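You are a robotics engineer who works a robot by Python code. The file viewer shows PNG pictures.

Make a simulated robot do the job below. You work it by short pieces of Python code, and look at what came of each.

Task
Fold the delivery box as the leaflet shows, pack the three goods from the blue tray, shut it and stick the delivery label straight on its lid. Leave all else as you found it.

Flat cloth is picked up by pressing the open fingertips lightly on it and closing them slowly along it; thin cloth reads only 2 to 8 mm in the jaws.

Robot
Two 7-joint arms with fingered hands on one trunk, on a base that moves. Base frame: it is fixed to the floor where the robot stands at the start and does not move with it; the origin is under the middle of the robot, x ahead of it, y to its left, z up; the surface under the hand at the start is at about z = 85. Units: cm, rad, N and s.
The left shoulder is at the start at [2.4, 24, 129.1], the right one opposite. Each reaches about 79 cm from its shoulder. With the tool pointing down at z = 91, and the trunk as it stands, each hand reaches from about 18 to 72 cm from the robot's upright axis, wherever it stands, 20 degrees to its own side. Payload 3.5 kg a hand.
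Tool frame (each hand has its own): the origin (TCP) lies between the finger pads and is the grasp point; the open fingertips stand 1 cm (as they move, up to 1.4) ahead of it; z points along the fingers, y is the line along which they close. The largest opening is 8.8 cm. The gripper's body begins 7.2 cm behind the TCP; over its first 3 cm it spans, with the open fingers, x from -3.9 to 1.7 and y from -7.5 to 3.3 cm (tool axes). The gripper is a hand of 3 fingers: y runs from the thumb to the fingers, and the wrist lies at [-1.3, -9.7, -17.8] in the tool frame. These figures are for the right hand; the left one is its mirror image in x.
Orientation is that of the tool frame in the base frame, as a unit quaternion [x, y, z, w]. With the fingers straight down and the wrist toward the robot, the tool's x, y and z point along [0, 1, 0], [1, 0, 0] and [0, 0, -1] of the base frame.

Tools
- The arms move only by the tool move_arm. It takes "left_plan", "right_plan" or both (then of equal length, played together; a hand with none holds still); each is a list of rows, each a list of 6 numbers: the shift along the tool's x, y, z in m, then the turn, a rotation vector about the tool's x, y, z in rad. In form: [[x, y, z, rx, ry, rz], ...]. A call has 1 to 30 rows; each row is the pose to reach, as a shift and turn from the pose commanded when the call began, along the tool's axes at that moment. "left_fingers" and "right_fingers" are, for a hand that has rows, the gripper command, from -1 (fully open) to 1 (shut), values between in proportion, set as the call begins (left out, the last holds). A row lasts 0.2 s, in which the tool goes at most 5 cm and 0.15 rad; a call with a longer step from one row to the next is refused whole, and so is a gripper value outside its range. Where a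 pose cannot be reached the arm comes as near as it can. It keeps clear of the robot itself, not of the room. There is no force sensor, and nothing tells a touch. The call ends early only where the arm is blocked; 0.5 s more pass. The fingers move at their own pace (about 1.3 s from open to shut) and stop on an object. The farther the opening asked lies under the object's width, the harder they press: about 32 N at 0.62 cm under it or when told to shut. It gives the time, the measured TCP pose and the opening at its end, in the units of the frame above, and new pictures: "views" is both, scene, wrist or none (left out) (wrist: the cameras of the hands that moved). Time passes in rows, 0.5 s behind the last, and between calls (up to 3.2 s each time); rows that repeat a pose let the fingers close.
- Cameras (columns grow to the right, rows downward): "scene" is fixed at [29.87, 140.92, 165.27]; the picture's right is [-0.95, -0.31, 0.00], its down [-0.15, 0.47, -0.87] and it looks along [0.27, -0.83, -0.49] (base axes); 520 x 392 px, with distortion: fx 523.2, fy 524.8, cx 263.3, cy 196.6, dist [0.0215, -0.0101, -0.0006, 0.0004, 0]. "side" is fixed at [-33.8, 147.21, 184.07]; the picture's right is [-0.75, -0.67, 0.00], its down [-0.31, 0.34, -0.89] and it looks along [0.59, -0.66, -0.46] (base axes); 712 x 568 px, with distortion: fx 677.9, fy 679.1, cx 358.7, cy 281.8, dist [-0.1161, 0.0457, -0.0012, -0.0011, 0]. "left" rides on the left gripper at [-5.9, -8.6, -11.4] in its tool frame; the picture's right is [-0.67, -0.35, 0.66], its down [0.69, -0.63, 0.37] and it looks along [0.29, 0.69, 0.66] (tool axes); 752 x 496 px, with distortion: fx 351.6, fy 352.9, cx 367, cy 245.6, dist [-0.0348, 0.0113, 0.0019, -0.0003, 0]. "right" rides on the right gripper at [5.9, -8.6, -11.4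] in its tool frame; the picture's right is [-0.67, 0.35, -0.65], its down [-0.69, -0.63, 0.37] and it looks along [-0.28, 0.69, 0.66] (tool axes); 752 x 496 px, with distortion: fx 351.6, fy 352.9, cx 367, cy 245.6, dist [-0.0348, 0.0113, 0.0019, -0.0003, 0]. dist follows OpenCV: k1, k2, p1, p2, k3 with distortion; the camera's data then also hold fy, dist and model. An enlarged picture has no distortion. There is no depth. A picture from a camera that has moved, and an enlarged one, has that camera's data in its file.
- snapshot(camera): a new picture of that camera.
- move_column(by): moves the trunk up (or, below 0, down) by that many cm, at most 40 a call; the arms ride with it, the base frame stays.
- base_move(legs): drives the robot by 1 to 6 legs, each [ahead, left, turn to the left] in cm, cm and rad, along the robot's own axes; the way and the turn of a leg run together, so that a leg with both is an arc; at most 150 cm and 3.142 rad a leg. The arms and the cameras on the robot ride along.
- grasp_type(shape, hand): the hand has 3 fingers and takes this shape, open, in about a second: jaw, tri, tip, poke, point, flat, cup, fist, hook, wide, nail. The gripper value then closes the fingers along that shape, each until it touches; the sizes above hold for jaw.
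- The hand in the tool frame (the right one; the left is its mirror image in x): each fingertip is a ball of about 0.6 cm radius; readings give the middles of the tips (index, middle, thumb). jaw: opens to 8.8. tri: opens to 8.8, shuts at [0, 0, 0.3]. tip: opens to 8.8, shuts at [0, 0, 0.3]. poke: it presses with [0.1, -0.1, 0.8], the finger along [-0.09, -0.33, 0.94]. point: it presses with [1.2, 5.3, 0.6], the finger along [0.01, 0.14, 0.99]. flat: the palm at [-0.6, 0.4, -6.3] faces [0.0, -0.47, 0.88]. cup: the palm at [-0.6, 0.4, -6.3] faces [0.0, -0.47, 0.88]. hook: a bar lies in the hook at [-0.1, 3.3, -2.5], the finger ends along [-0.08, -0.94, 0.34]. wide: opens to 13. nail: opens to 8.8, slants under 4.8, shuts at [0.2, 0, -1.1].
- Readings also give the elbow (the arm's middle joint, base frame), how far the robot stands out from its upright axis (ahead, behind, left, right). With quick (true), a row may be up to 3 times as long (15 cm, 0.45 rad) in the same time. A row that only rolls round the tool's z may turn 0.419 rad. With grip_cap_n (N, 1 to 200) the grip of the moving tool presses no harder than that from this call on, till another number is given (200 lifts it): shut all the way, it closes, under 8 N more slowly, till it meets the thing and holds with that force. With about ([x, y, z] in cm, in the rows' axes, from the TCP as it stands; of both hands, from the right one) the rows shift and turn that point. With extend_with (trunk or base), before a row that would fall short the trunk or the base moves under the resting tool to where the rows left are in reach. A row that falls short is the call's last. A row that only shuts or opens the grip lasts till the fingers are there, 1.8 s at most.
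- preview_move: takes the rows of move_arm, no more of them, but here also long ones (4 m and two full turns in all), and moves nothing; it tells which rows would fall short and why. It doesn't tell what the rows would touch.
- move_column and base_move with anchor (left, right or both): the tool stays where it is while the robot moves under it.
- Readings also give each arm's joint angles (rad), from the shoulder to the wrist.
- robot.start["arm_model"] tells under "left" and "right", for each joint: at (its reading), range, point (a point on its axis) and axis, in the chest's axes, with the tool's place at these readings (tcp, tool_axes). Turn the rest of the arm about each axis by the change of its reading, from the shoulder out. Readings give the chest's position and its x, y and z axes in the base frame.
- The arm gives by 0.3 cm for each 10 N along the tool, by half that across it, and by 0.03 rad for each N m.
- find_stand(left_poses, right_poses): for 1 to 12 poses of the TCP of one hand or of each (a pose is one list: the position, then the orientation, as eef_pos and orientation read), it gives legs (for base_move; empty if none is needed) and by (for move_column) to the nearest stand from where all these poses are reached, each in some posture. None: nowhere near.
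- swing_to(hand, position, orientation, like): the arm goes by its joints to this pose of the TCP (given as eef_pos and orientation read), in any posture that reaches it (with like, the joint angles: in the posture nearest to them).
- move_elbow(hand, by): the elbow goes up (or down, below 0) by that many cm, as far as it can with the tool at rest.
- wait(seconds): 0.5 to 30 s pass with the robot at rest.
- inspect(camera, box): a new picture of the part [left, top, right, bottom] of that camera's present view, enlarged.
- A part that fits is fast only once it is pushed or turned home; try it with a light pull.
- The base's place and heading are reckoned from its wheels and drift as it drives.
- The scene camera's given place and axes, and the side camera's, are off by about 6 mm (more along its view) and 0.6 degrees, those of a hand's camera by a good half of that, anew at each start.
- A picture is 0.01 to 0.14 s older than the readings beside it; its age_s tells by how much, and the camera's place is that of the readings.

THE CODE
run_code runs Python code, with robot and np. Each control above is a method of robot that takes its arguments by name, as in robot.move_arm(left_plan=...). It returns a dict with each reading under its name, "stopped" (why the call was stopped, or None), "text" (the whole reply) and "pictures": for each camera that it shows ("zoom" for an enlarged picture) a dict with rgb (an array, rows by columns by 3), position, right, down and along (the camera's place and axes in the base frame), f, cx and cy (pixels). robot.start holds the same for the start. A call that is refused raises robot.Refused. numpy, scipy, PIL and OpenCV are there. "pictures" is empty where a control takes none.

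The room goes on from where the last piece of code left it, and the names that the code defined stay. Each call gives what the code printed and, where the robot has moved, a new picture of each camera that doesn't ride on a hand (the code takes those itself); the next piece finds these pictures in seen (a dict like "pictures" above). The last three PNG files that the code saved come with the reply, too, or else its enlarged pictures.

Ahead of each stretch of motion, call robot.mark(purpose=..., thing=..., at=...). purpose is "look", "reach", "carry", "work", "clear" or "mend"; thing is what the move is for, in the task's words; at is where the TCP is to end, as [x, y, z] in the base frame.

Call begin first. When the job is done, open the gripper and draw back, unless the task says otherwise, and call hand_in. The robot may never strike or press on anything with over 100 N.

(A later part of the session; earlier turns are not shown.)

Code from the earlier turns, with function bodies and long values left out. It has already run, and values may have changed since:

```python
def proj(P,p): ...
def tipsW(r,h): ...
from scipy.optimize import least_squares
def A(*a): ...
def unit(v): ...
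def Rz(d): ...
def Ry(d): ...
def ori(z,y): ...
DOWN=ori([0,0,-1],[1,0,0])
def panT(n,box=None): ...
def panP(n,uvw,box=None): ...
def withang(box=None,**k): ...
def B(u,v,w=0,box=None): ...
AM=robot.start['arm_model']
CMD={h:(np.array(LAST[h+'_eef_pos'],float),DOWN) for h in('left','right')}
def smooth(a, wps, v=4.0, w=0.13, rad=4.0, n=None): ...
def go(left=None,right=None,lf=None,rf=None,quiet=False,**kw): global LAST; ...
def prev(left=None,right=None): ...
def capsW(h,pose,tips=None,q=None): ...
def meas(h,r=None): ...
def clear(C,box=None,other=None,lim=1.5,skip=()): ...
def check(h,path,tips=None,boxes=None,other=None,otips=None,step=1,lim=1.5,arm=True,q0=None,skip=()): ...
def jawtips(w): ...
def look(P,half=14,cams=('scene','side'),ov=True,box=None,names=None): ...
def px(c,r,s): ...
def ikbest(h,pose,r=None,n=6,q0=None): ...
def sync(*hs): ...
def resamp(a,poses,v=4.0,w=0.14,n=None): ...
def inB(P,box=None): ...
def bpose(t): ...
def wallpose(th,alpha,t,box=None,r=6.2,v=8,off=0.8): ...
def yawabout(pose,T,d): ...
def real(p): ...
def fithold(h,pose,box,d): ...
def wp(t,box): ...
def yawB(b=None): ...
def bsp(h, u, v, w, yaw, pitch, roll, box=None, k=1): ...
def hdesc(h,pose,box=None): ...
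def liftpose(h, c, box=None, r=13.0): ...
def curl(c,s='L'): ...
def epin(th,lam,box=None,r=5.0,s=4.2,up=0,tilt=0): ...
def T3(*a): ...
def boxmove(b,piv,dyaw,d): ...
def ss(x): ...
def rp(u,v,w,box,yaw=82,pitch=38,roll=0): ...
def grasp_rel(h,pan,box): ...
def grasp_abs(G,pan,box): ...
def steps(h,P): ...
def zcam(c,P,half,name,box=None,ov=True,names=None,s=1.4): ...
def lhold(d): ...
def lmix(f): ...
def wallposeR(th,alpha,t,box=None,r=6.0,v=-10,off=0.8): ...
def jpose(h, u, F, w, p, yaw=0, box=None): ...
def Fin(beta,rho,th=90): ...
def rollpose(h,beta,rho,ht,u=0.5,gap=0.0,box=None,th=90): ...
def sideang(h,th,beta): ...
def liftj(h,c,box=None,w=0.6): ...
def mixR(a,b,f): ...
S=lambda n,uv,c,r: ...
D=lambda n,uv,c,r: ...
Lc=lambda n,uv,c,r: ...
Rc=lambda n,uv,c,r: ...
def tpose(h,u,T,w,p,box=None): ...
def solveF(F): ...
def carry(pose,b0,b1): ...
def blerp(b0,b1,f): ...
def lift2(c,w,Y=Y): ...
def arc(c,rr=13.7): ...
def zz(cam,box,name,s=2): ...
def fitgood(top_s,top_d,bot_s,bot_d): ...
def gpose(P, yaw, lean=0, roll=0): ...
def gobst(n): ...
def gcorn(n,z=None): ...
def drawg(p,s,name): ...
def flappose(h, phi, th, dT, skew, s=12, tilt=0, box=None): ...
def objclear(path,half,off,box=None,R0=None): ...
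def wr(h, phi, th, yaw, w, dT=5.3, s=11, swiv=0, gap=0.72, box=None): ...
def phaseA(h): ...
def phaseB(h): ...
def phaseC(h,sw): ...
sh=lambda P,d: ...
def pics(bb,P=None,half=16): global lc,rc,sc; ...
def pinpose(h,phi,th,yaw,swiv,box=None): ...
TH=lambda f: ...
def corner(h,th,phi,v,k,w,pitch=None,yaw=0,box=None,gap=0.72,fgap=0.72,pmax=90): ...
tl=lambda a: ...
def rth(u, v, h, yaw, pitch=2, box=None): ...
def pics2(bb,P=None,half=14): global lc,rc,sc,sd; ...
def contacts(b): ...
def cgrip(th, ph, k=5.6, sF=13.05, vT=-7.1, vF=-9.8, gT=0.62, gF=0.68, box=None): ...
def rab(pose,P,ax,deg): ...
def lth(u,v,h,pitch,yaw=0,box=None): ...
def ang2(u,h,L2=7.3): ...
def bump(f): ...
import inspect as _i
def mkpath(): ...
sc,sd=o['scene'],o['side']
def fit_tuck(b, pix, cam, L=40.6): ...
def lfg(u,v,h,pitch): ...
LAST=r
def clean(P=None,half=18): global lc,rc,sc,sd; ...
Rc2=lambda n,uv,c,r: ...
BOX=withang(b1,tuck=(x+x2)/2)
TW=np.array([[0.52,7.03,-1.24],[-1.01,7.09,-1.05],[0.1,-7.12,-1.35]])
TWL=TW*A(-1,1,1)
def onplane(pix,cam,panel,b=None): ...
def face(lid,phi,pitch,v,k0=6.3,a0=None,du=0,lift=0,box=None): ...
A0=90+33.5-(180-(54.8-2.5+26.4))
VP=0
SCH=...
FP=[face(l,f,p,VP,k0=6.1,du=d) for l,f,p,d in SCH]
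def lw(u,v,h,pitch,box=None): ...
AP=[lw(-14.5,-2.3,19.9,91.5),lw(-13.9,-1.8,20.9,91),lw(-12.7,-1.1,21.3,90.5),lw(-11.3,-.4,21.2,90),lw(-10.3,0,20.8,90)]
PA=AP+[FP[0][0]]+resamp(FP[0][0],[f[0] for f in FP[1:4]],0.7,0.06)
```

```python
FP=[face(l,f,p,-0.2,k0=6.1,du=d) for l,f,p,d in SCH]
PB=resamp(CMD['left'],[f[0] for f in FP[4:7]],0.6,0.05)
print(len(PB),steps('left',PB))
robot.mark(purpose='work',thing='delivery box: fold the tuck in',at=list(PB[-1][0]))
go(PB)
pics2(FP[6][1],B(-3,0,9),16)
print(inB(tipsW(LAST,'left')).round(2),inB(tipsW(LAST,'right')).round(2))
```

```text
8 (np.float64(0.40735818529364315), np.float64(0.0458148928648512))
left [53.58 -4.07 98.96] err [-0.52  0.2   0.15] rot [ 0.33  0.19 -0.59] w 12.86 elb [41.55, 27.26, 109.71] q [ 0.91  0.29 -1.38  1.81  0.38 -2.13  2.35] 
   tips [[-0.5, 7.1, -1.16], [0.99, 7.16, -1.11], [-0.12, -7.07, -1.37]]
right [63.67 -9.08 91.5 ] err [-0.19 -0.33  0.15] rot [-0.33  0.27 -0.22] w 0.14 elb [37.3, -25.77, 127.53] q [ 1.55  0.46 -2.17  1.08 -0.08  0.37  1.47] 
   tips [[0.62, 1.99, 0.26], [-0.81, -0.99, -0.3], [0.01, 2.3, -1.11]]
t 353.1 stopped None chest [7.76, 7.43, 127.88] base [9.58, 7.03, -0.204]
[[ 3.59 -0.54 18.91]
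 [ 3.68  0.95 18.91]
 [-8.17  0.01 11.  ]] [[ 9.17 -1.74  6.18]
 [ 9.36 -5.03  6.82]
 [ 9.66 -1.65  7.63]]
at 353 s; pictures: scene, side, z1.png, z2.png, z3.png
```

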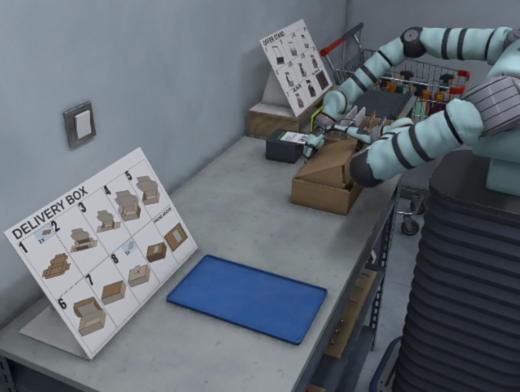

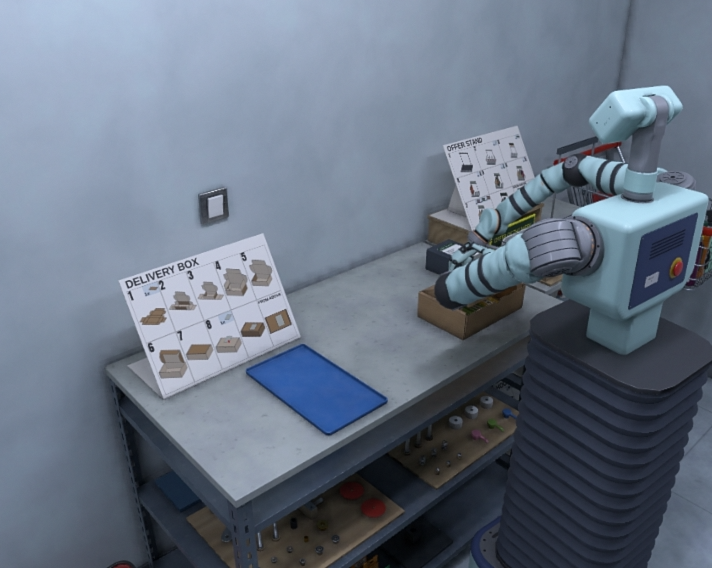

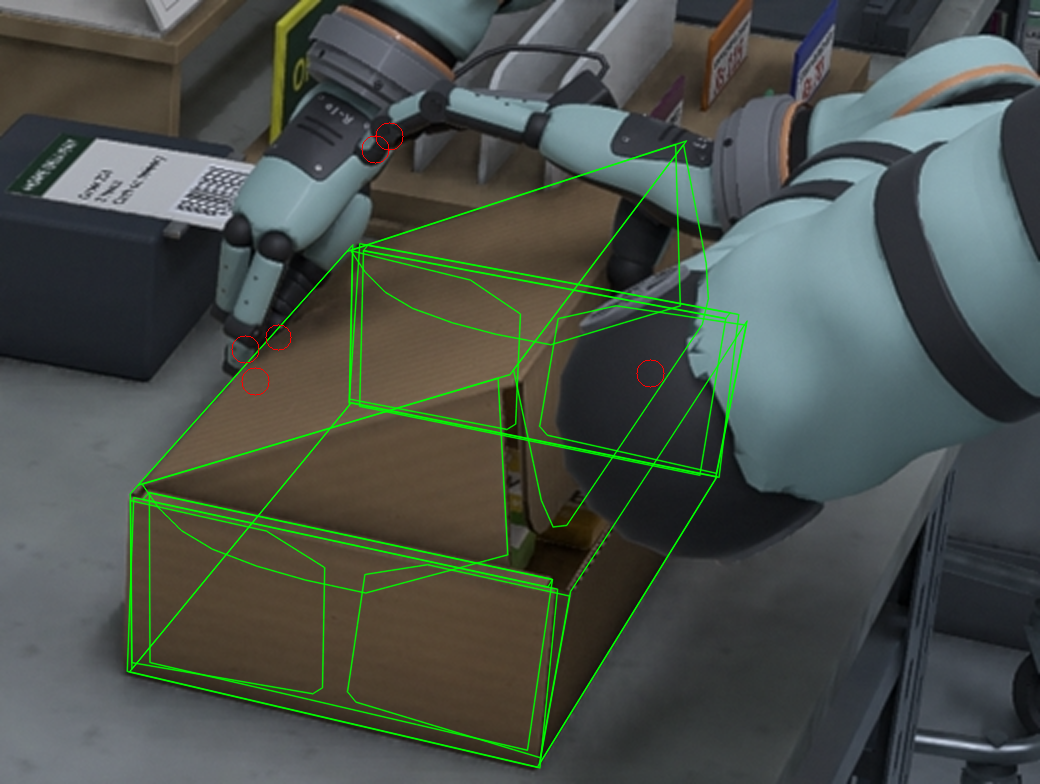

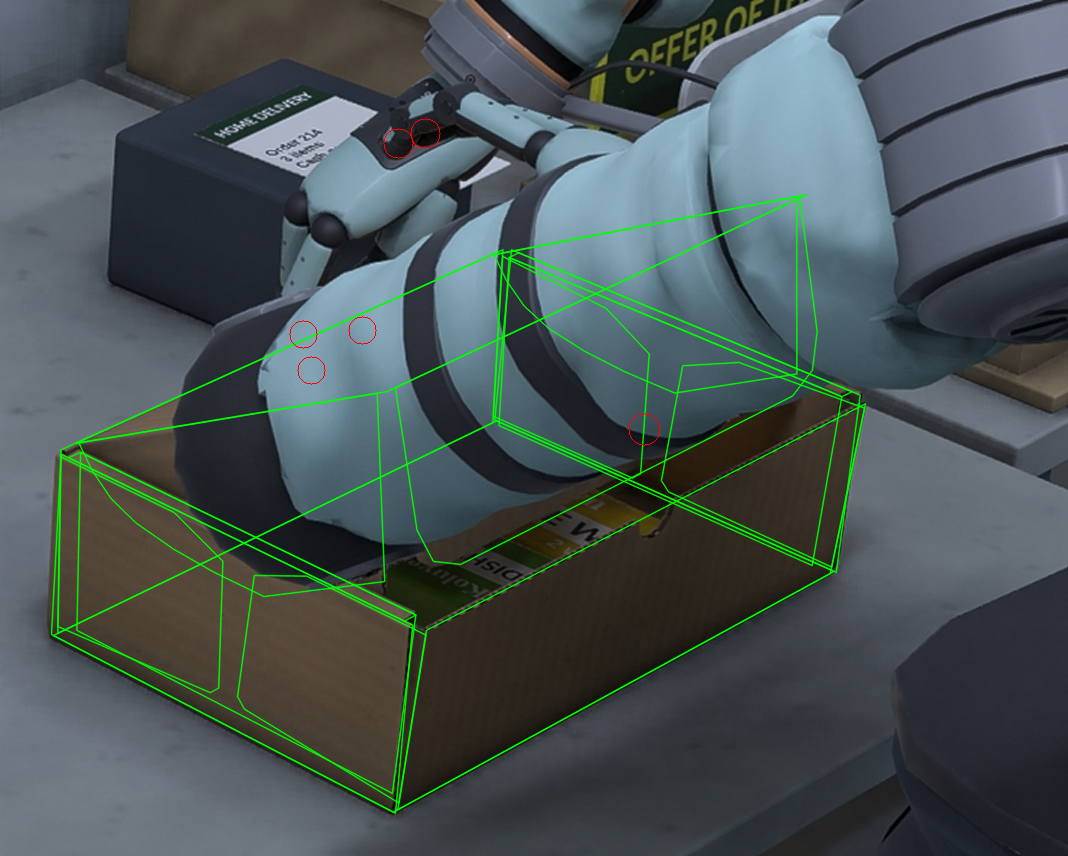

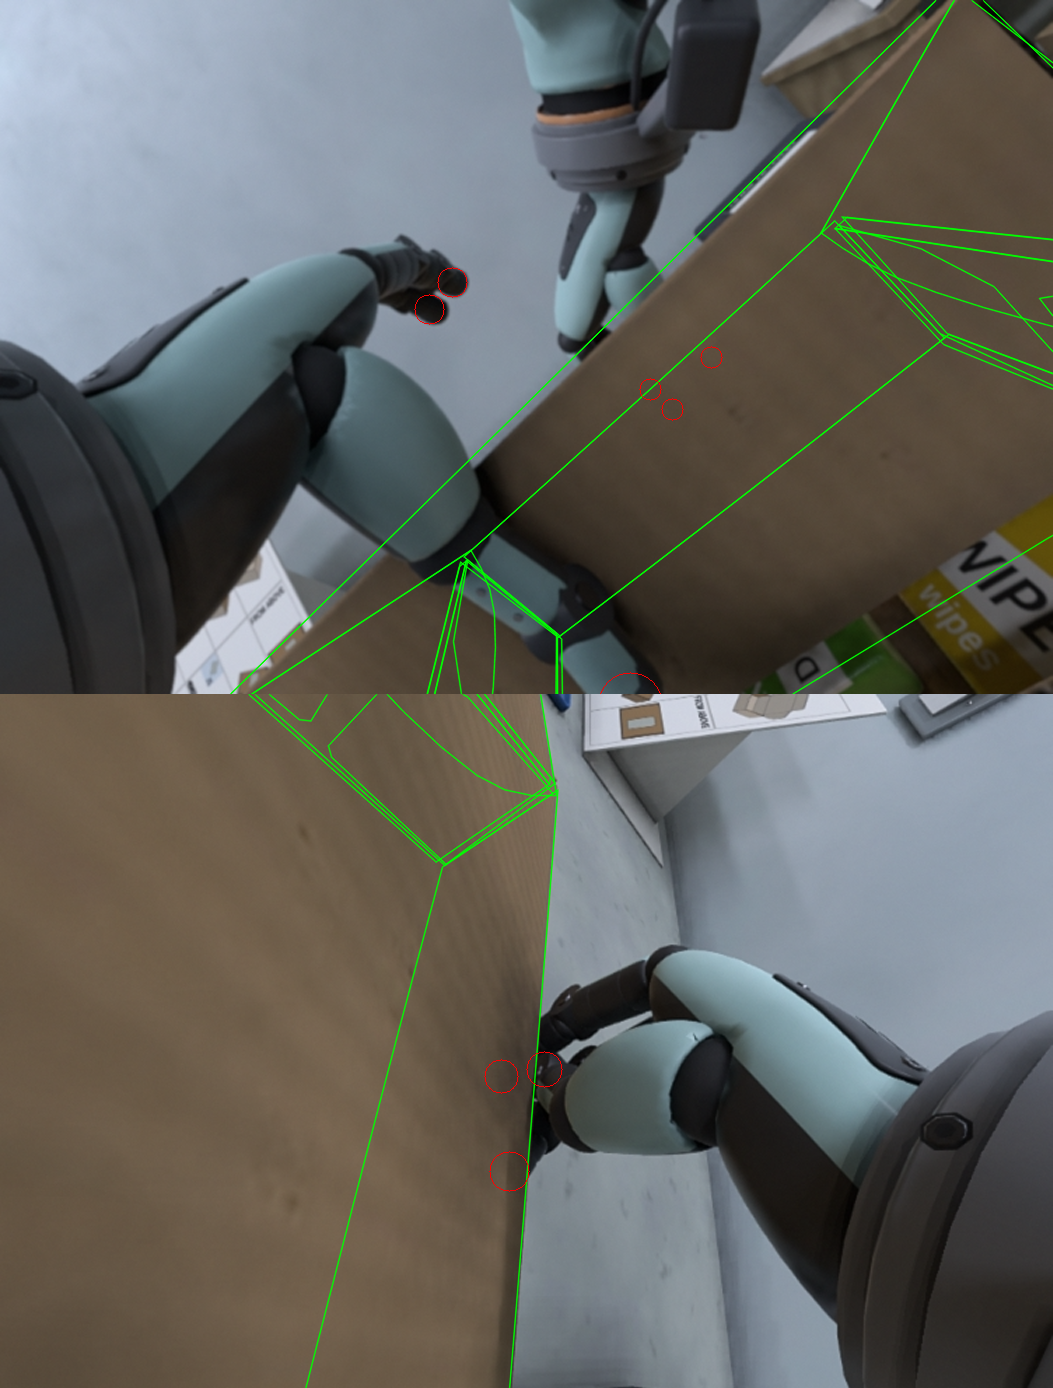

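```python
PC=resamp(CMD['left'],[lw(-7.9,-0.2,9.6,53.5),lw(-8.15,-0.2,8.4,53)],0.6,0.05)
print(len(PC),steps('left',PC))
robot.mark(purpose='work',thing='delivery box: slide the tuck in behind the front wall',at=list(PC[-1][0]))
go(PC)
pics2(withang(lid=74,tuck=104),B(-3,0,9),16)
print(inB(tipsW(LAST,'left')).round(2),inB(tipsW(LAST,'right')).round(2))
```

```text
4 (np.float64(0.5601599825722993), np.float64(0.013780020187972974))
left [53.04 -4.29 96.91] err [-0.45 -0.08  0.25] rot [ 0.3   0.68 -0.56] w 12.94 elb [40.78, 27.06, 108.54] q [ 0.89  0.28 -1.44  1.76  0.32 -2.12  2.4 ] 
   tips [[-0.5, 7.1, -1.16], [0.99, 7.16, -1.11], [0.02, -7.14, -1.29]]
right [63.87 -9.06 91.54] err [ 0.01 -0.31  0.19] rot [-0.33  0.15 -0.58] w 0.14 elb [37.58, -25.76, 128.03] q [ 1.55  0.46 -2.17  1.07 -0.07  0.37  1.48] 
   tips [[0.62, 1.99, 0.26], [-0.81, -0.99, -0.3], [0.01, 2.3, -1.11]]
t 354.3 stopped None chest [7.78, 7.39, 127.84] base [9.58, 7.03, -0.204]
[[ 2.94 -0.8  17.  ]
 [ 3.03  0.69 17.  ]
 [-8.61 -0.14  8.67]] [[ 9.38 -1.7   6.22]
 [ 9.55 -4.99  6.86]
 [ 9.87 -1.61  7.67]]
at 354 s; pictures: scene, side, z1.png, z2.png, z3.png
```

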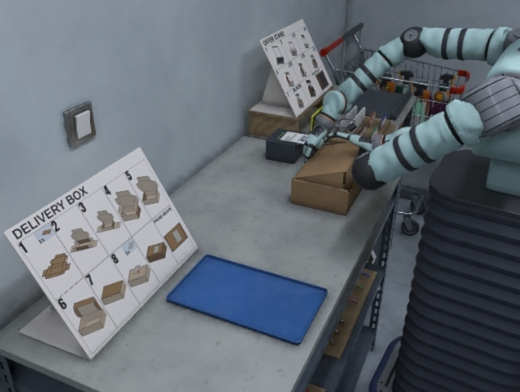

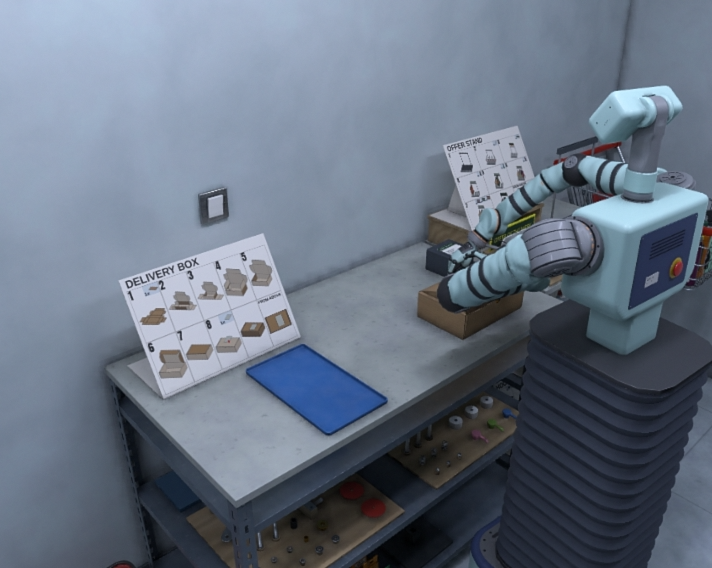

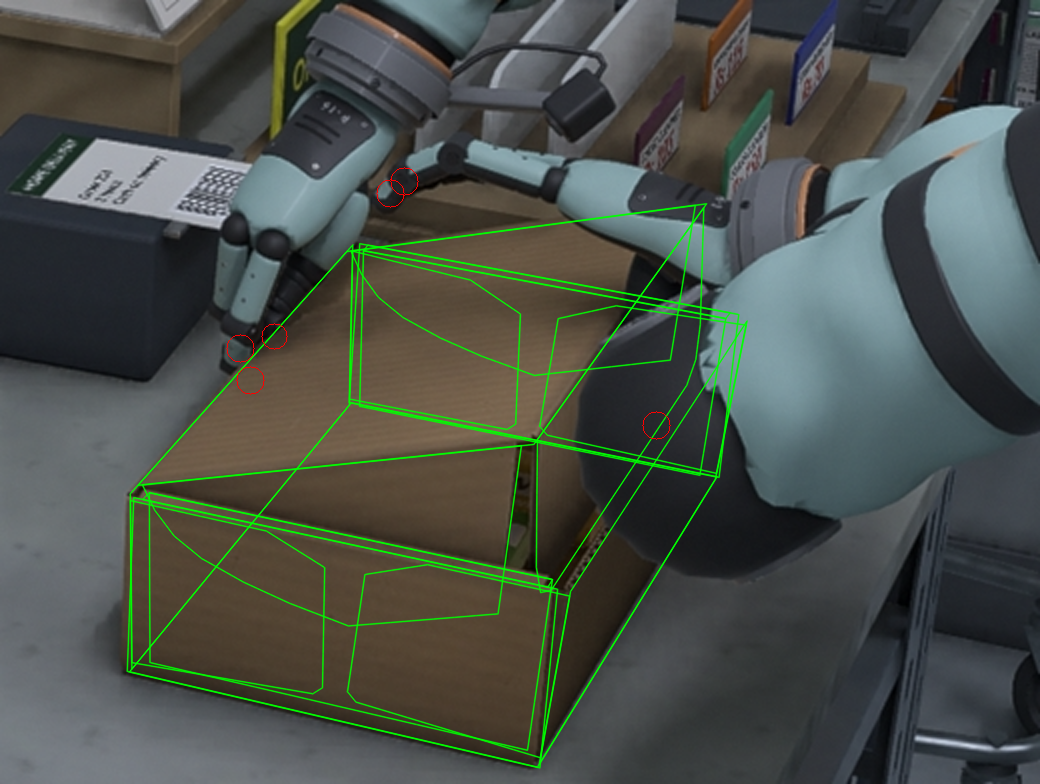

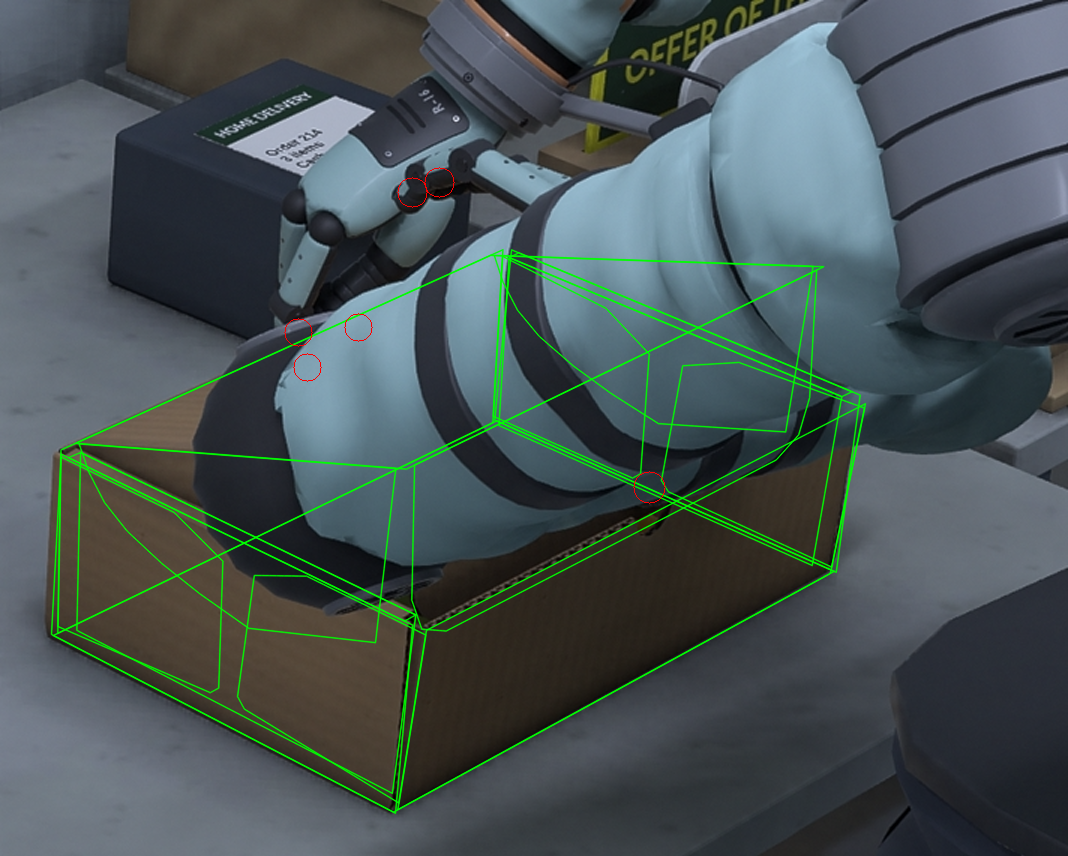

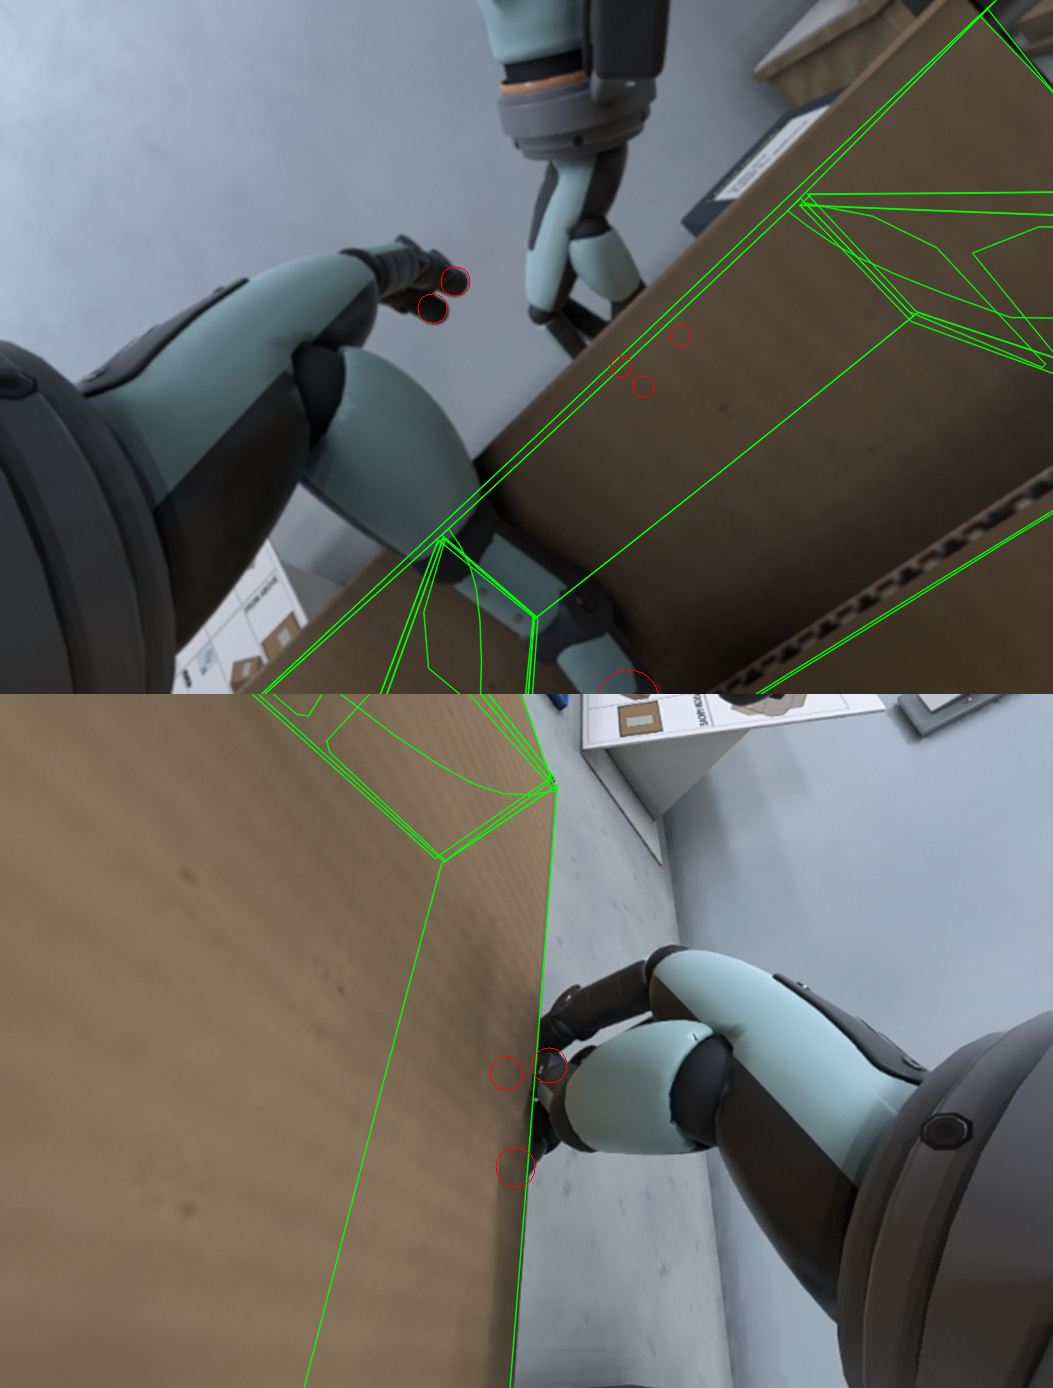

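```python
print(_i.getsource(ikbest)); print(np.array(AM['right']['range']))
LN=A(68.14,-19.57,92.22); RN=A(67.65,-27.33,92.16); LC0=(LN+RN)/2; ly=unit(LN-RN); ly[2]=0; lx=np.cross(ly,[0,0,1]); LYAW=np.degrees(np.arctan2(lx[1],lx[0])); print(LYAW)
BC=withang(lid=92.5,tuck=92)
def ud(P,yaw,pitch): return np.array(P,float),Rz(yaw)*Ry(pitch)*ori([1,0,0],[0,0,-1])
def tu(P,yaw,pitch): return np.array(P,float),Rz(yaw)*Ry(pitch)*ori([1,0,0],[0,0,1])
G=LC0+lx*1.1
for nm,f,pl in(('ud',ud,(0,10,20)),('tu',tu,(30,40,50))):
  for pt in pl:
    for yw in(0,20,35):
        p=f(G,LYAW+yw,pt); o=ikbest('right',*p)
        q=o[0] if isinstance(o,tuple) else o
        print(nm,pt,yw,o, clear(capsW('right',p,jawtips(2.5),q if np.ndim(q)==1 and len(q)==7 else None),BC,None,2,('label',)))
```

```text
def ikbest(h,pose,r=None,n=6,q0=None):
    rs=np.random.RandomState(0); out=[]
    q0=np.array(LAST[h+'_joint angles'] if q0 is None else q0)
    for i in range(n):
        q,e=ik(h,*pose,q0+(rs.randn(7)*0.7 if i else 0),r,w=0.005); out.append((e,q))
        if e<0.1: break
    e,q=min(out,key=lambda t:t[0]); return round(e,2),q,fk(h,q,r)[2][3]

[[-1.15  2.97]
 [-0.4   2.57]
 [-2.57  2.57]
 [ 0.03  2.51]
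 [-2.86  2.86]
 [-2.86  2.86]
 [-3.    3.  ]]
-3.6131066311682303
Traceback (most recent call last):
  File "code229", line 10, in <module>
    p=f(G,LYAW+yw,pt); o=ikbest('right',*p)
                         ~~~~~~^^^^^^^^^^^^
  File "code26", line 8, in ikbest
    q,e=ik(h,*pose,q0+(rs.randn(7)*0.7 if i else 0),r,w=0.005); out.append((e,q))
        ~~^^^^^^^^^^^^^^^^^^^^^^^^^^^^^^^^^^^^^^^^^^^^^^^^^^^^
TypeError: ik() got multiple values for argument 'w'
at 354 s; pictures: none, as the robot has not moved
```

```python
for nm,f,pl in(('ud',ud,(0,10,20)),('tu',tu,(30,40,50))):
  for pt in pl:
    for yw in(-15,0,20,35):
        p=f(G,LYAW+yw,pt); e,q,el=ikbest('right',p,n=12)
        print(nm,pt,yw,e,q.round(2),el.round(0), clear(capsW('right',p,jawtips(2.5),q),BC,None,2,('label',)))
```

```text
ud 0 -15 0.0 [ 1.58  0.29 -2.55  1.19  0.66 -0.77 -0.34] [ 38. -21. 126.] back:-0.1(body) lid:0.6(body) beR:-0.2(body) outR:-0.5(body) topR:-0.5(body) inR:0.2(body) flR:0.5(body) printer:1.0(middle3)
ud 0 0 0.0 [ 1.57  0.4  -2.55  1.25  0.16 -0.66 -0.2 ] [ 38. -25. 127.] back:1.8(body) beR:1.8(body) outR:1.6(body) topR:1.7(body) printer:1.2(index3)
ud 0 20 0.0 [ 1.51  0.51 -2.55  1.18 -0.71 -0.53  0.24] [ 37. -28. 126.] printer:1.1(index3)
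ud 0 35 0.0 [ 1.45  0.54 -2.55  0.99 -1.44 -0.61  0.79] [ 36. -30. 125.] printer:1.0(index3)
ud 10 -15 0.0 [ 1.58  0.4  -2.37  1.18 -2.56  0.63  2.  ] [ 38. -24. 127.] back:-0.1(body) lid:0.7(body) beR:-0.1(body) outR:-0.4(body) topR:-0.3(body) inR:0.3(body) flR:0.7(body) printer:1.4(middle3)
ud 10 0 0.0 [ 1.38  0.64 -1.99  1.25 -2.75  0.57  1.57] [ 35. -31. 124.] back:1.9(body) beR:1.8(body) outR:1.6(body) topR:1.6(body) printer:1.6(index3)
ud 10 20 0.0 [ 1.58  0.51 -2.55  1.17 -0.93 -0.27  0.34] [ 37. -28. 128.] printer:1.4(index3)
ud 10 35 0.0 [ 1.52  0.54 -2.55  1.02 -1.84 -0.44  1.1 ] [ 36. -29. 127.] printer:1.3(index3)
ud 20 -15 0.0 [ 1.67  0.33 -2.55  1.11 -1.86  0.39  1.64] [ 39. -22. 129.] back:0.2(body) lid:0.9(body) beR:0.3(body) outR:-0.0(body) topR:0.1(body) inR:0.6(body) flR:0.9(body) printer:1.7(thumb2)
ud 20 0 0.0 [ 1.62  0.47 -2.42  1.17 -2.02  0.28  1.44] [ 38. -26. 129.] back:1.9(body) outR:1.7(body) topR:1.7(body) printer:1.7(thumb2)
ud 20 20 0.0 [ 1.53  0.6  -2.28  1.12 -1.05  0.16  0.05] [ 36. -30. 128.] printer:1.7(index3)
ud 20 35 0.0 [ 1.35  0.69 -1.94  0.99 -0.89  0.44 -0.75] [ 34. -33. 124.] printer:1.5(index3)
tu 30 -15 0.0 [ 0.86  0.45 -1.43  0.98 -0.55 -1.33  2.71] [ 29. -29. 110.] front:-0.0(body) back:1.0(thumb1) lid:-3.0(body) tuck:-0.7(body) feR:-3.4(body) beR:-0.9(body) outR:-4.0(body) topR:-4.0(body) inR:-3.4(body) flR:-3.0(body) printer:1.3(index3)
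tu 30 0 0.0 [ 0.92  0.56 -1.6   0.99 -0.77 -1.17  2.95] [ 29. -32. 112.] lid:0.2(body) feR:-0.5(body) beR:-2.2(body) outR:-1.5(body) topR:0.2(body) inR:-2.1(body) flR:-2.1(body) printer:1.3(middle3)
tu 30 20 0.0 [ 0.67  0.48 -0.82  0.76  0.39  0.73  0.11] [ 25. -30. 107.] printer:1.2(middle3) standbase:0.5(body)
tu 30 35 0.5 [ 0.92  0.37 -1.49  0.2   0.47  1.27  0.34] [ 31. -26. 110.] printer:1.2(middle3) standbase:-0.4(body) items:-2.2(body)
tu 40 -15 0.0 [ 0.87  0.53 -1.36  1.13 -0.39 -1.2   2.47] [ 29. -31. 111.] front:1.3(body) back:1.5(thumb1) lid:-2.1(body) tuck:0.7(body) feR:-1.1(body) beR:0.8(body) outR:-1.7(body) topR:-1.7(body) inR:-1.4(body) flR:-1.2(body) printer:1.0(index3)
tu 40 0 0.0 [ 0.91  0.64 -1.47  1.14 -0.68 -0.94  2.65] [ 28. -34. 113.] lid:-2.0(body) feR:0.1(body) beR:-0.7(body) outR:-1.5(body) topR:-2.1(body) inR:-2.1(body) flR:-2.0(body) printer:1.0(middle3)
tu 40 20 0.0 [ 0.6   0.49 -0.61  0.95  0.01  0.35  0.54] [ 23. -31. 106.] printer:0.9(middle3)
tu 40 35 0.0 [ 0.91  0.57 -1.33  0.6   0.36  0.88  0.47] [ 29. -32. 113.] printer:0.9(middle3) items:-2.0(body)
tu 50 -15 0.0 [ 0.96  0.6  -1.42  1.22 -0.11 -1.14  2.31] [ 30. -32. 114.] lid:0.5(body) outR:1.6(body) topR:1.6(body) inR:1.8(body) flR:1.9(body) printer:0.7(index3)
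tu 50 0 0.0 [ 0.93  0.69 -1.4   1.23 -0.44 -0.77  2.32] [ 28. -35. 114.] lid:0.5(body) beR:1.5(body) outR:0.6(body) topR:0.5(body) inR:0.5(body) flR:0.5(body) printer:0.7(middle3)
tu 50 20 0.0 [ 0.67  0.59 -0.77  1.06 -0.22  0.1   1.05] [ 24. -33. 109.] printer:0.6(middle3)
tu 50 35 0.0 [ 0.94  0.66 -1.31  0.78  0.24  0.6   0.72] [ 29. -34. 114.] printer:0.6(middle3) items:-0.0(body)
at 354 s; pictures: none, as the robot has not moved
```

```python
BOX=withang(lid=73.5,tuck=100); BOX['p']=BOX['p']+A(0.15,0,0)
def lwf(u,v,h,pitch):
    R=BOX['R']*Ry(pitch-90)*DOWN; return B(u,v,h)-R.apply(TWL[:2].mean(0)),R
def onlid(d,v,lid,lift=0):
    b=withang(lid=lid); return inB(panP('lid',[16.5+d,v,-0.72-lift],b)),b
W=[lw(-9.4,-.2,8.6,53.5),lw(-11.5,-.2,9.2,58)]
c,b=onlid(13,0,73.5,1.0); W+=[lwf(*c,76)]
L1=smooth(CMD['left'],W,1.2,0.07,rad=0.8)
L2=[]; B2=[]
for lid in(73.5,77,80.5,84,87,89.5,91.5,93):
    c,b=onlid(13,0,lid); L2.append(lwf(*c,78+(lid-73.5)*0.4)); B2.append(withang(b,tuck=92))
print(len(L1),steps('left',L1+L2))
check('left',L1+L2,TW,[BOX]*len(L1)+B2,[meas('right')],None,lim=2)
r=prev(L1+L2)
# placing pose, upside down
for yw in(0,10,20):
    p=ud(B(-4.3,-1.5,11.4),-6.4+yw,20); print(yw,ikbest('right',p,n=12,q0=[1.57,0.4,-2.55,1.25,0.16,-0.66,-0.2]))
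```

```text
8 (np.float64(1.0533628371591404), np.float64(0.06981317007977315))
0 [52.5 -4.1 96.8] front:0.0(thumb2) lid:1.3(thumb1) tuck:0.9(thumb2)
1 [51.6 -4.  96.8] front:0.9(thumb2) tuck:2.0(thumb2)
2 [50.6 -3.9 96.8] front:2.0(thumb2)
3 [49.7 -3.8 96.7] 
4 [48.6 -3.7 96.5] 
5 [47.7 -3.6 96.4] 
6 [46.8 -3.6 96.2] lid:1.7(middle3)
7 [45.9 -3.5 96. ] lid:1.0(middle3)
8 [45.5 -3.4 95.3] lid:-0.0(middle3)
9 [45.2 -3.4 94.7] lid:-0.1(middle3)
10 [44.9 -3.4 94.1] lid:-0.1(middle3)
11 [44.6 -3.3 93.5] lid:-0.1(middle3)
12 [44.5 -3.3 93. ] lid:-0.1(middle3)
13 [44.4 -3.3 92.6] lid:-0.1(middle3)
14 [44.3 -3.3 92.2] lid:-0.1(middle3)
15 [44.3 -3.3 91.9] lid:-0.1(middle3)
q [ 0.68  0.21 -1.2   1.87  0.74 -2.22  2.24]
every row is in reach
left fingertips at the last pose, as now bent (base frame): [[51.1, -4.6, 93.6], [51.3, -3.1, 93.5], [37.1, -2.4, 92.7]]
0 (np.float64(0.0), array([ 2.09,  0.08, -2.44,  1.97,  0.91, -0.83, -0.14]), array([ 36.96, -10.19, 139.32]))
10 (np.float64(0.0), array([ 2.06,  0.14, -2.47,  2.01,  0.69, -0.81, -0.18]), array([ 37.33, -12.34, 139.38]))
20 (np.float64(0.0), array([ 2.04,  0.22, -2.49,  2.04,  0.47, -0.77, -0.24]), array([ 37.57, -14.73, 139.37]))
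at 354 s; pictures: scene, side
```

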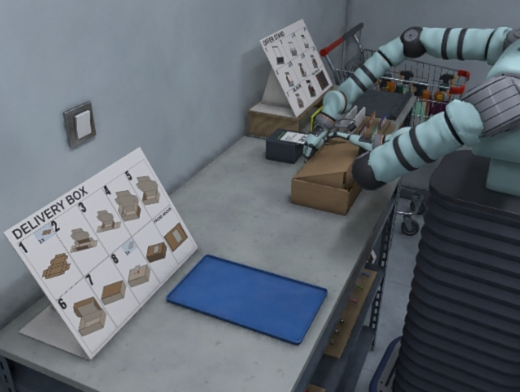

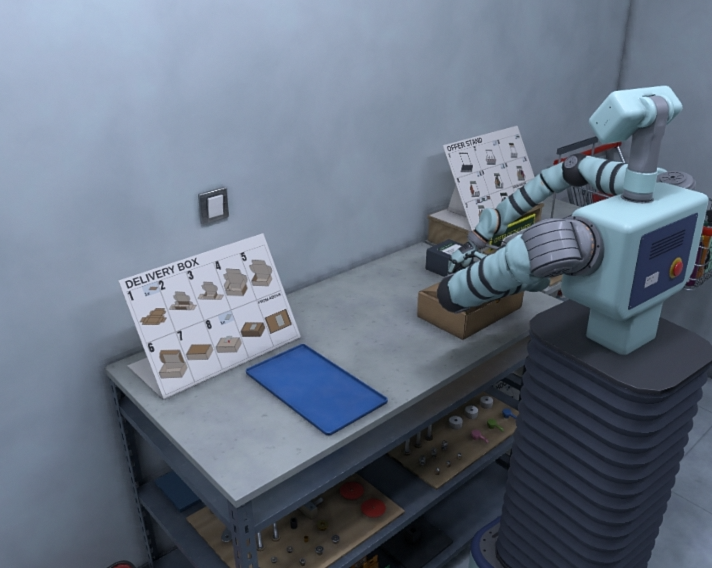

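```python
robot.mark(purpose='work',thing='delivery box: press the lid shut',at=list(L2[-1][0]))
go(L1+L2)
pics2(withang(lid=92.5,tuck=88),B(-2,0,7),16)
print(inB(tipsW(LAST,'left')).round(2),inB(tipsW(LAST,'right')).round(2))
```

```text
left [44.24 -3.24 92.06] err [-0.03  0.07  0.12] rot [ 0.38 -0.37 -0.19] w 12.93 elb [36.06, 27.63, 104.6] q [ 0.67  0.21 -1.2   1.88  0.74 -2.24  2.25] 
   tips [[-0.48, 6.97, -1.24], [0.95, 7.11, -1.1], [-0.13, -7.11, -1.28]]
right [63.7  -9.15 91.38] err [-0.16 -0.4   0.03] rot [-0.22  0.24 -0.1 ] w 0.13 elb [37.62, -25.86, 127.68] q [ 1.55  0.47 -2.17  1.09 -0.08  0.36  1.47] 
   tips [[0.67, 1.99, 0.31], [-0.81, -0.99, -0.3], [0.1, 2.34, -1.11]]
t 357.8 stopped None chest [7.95, 7.37, 127.97] base [9.58, 7.03, -0.204]
[[ -4.25  -0.7    8.79]
 [ -4.1    0.73   8.67]
 [-18.29  -0.29   7.72]] [[ 9.02 -1.8   6.01]
 [ 9.26 -5.11  6.7 ]
 [ 9.48 -1.66  7.5 ]]
at 358 s; pictures: scene, side, z1.png, z2.png, z3.png
```

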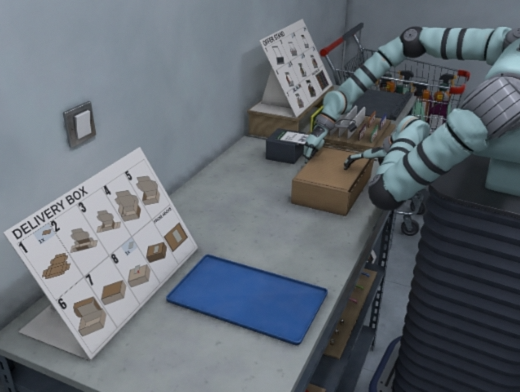

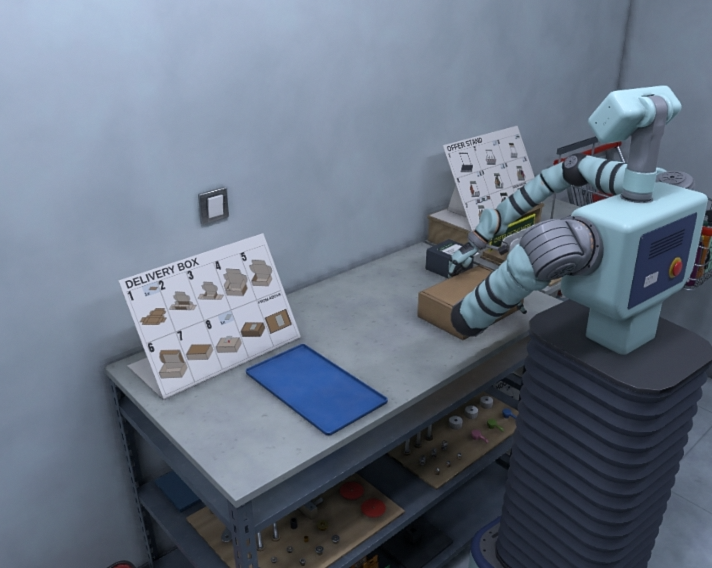

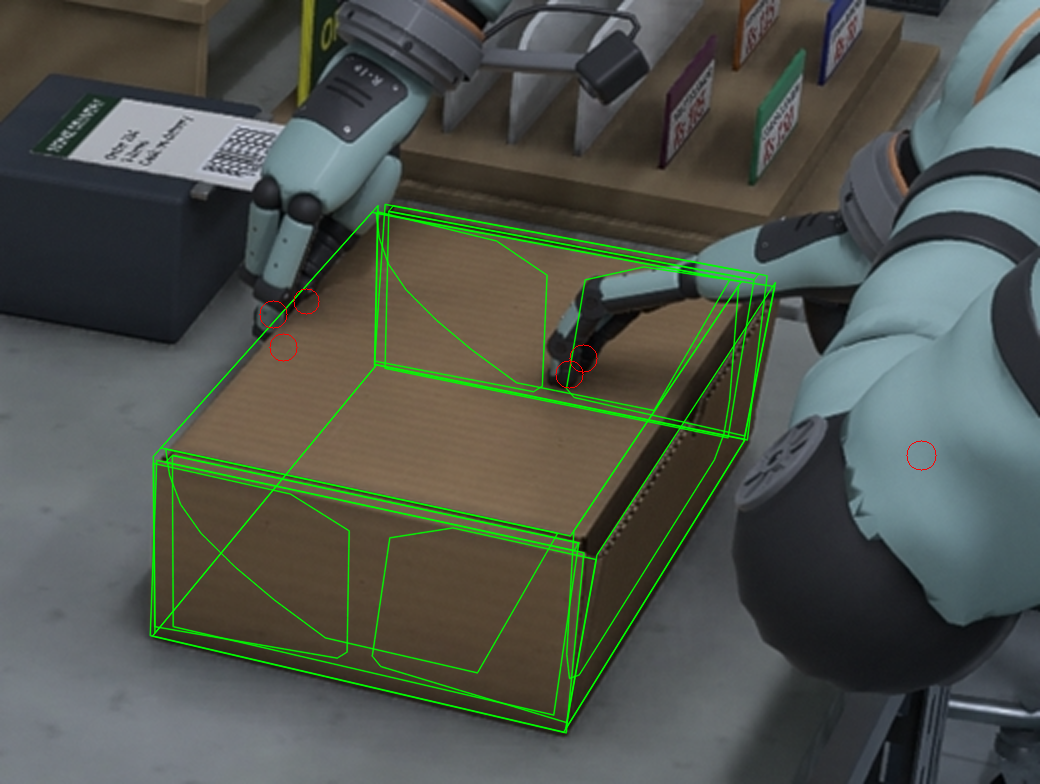

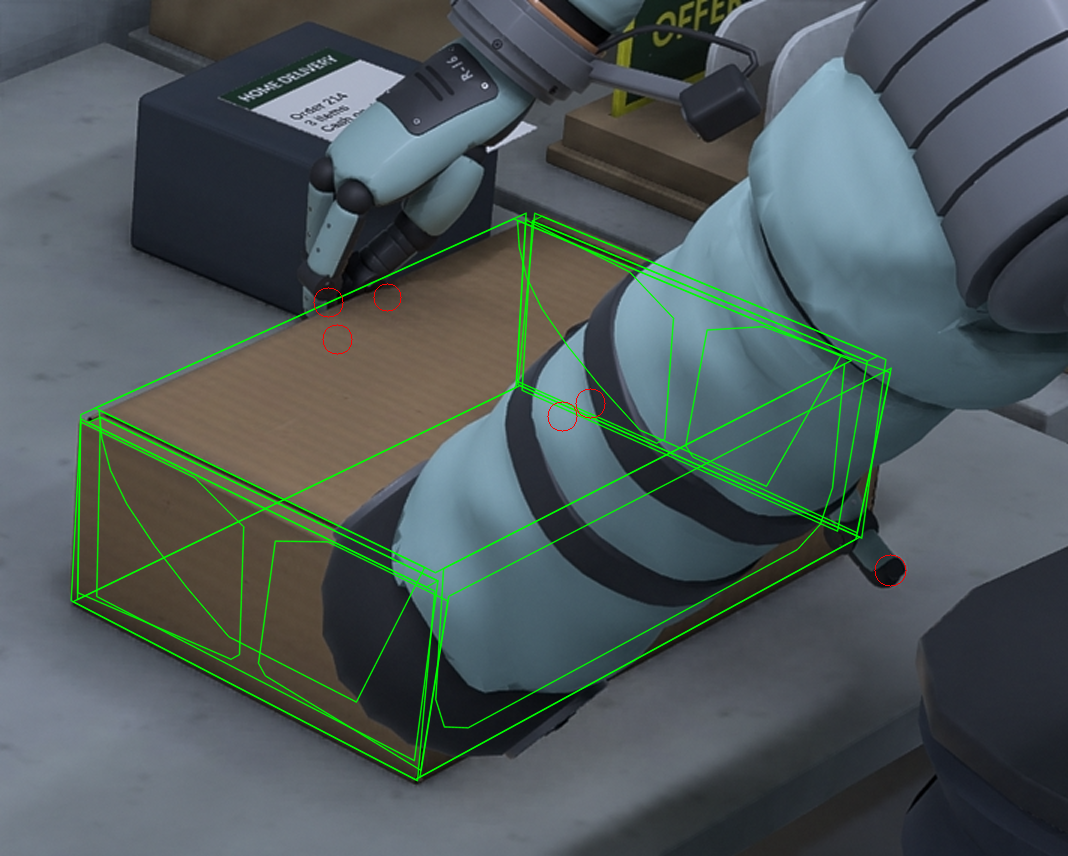

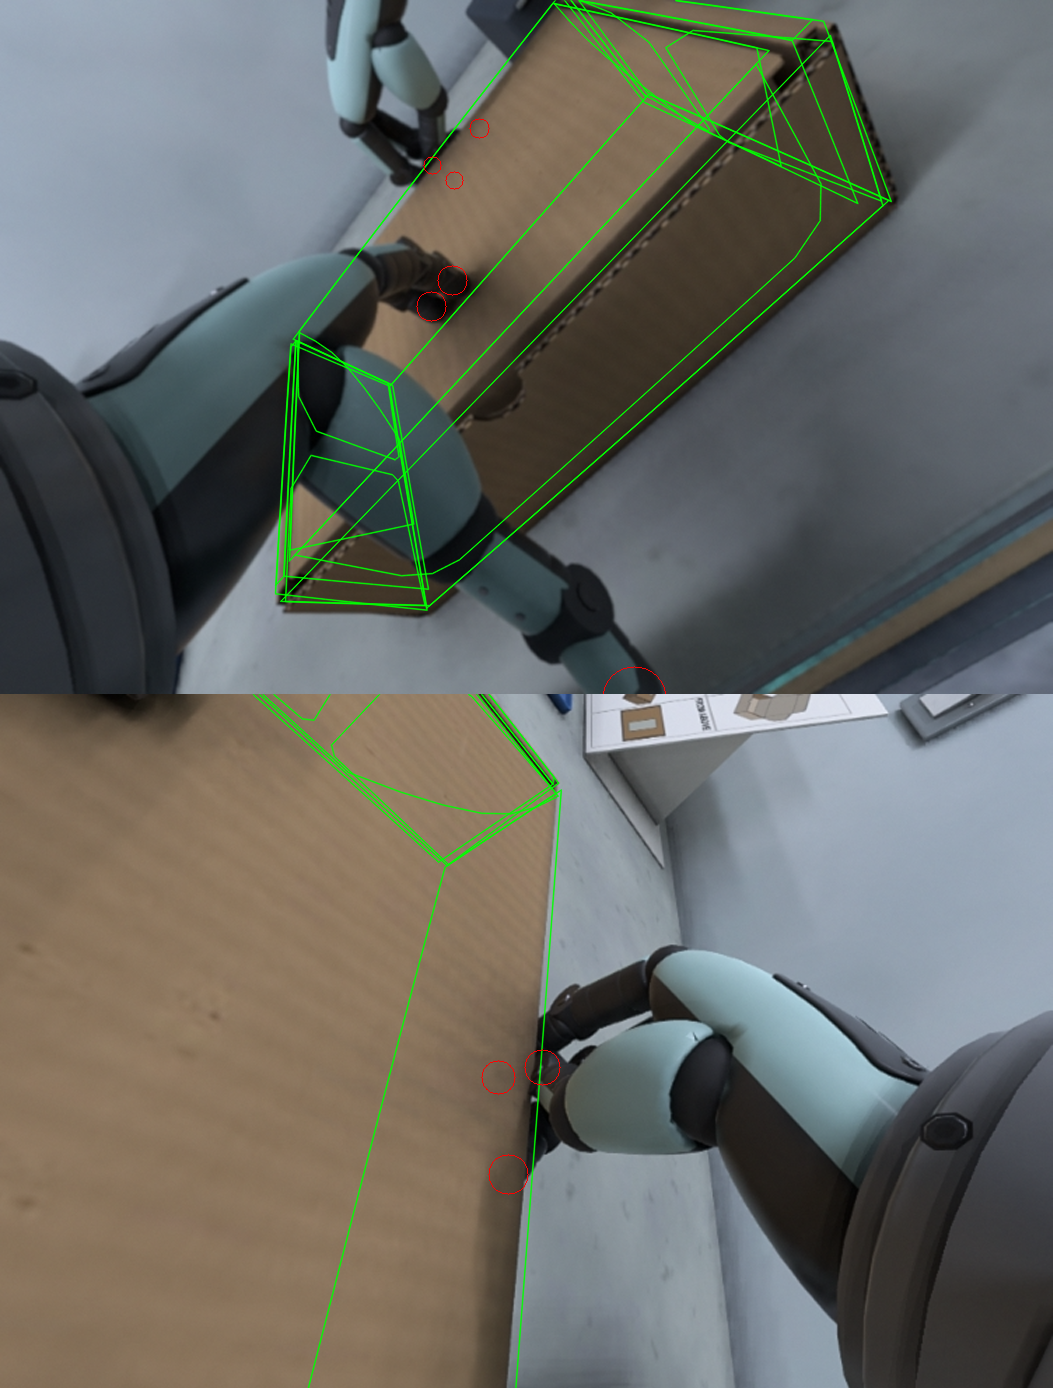

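```python
o=look(B(-7,11,7),6,cams=('scene',),ov=False)
p=zcam('left',B(-8,-11,8),6,'z2.png',BOX,ov=False)
p=zcam('left',B(-8,0,8),5,'z3.png',BOX,ov=False)
```

```text
at 358 s; pictures: z1.png, z2.png, z3.png
```

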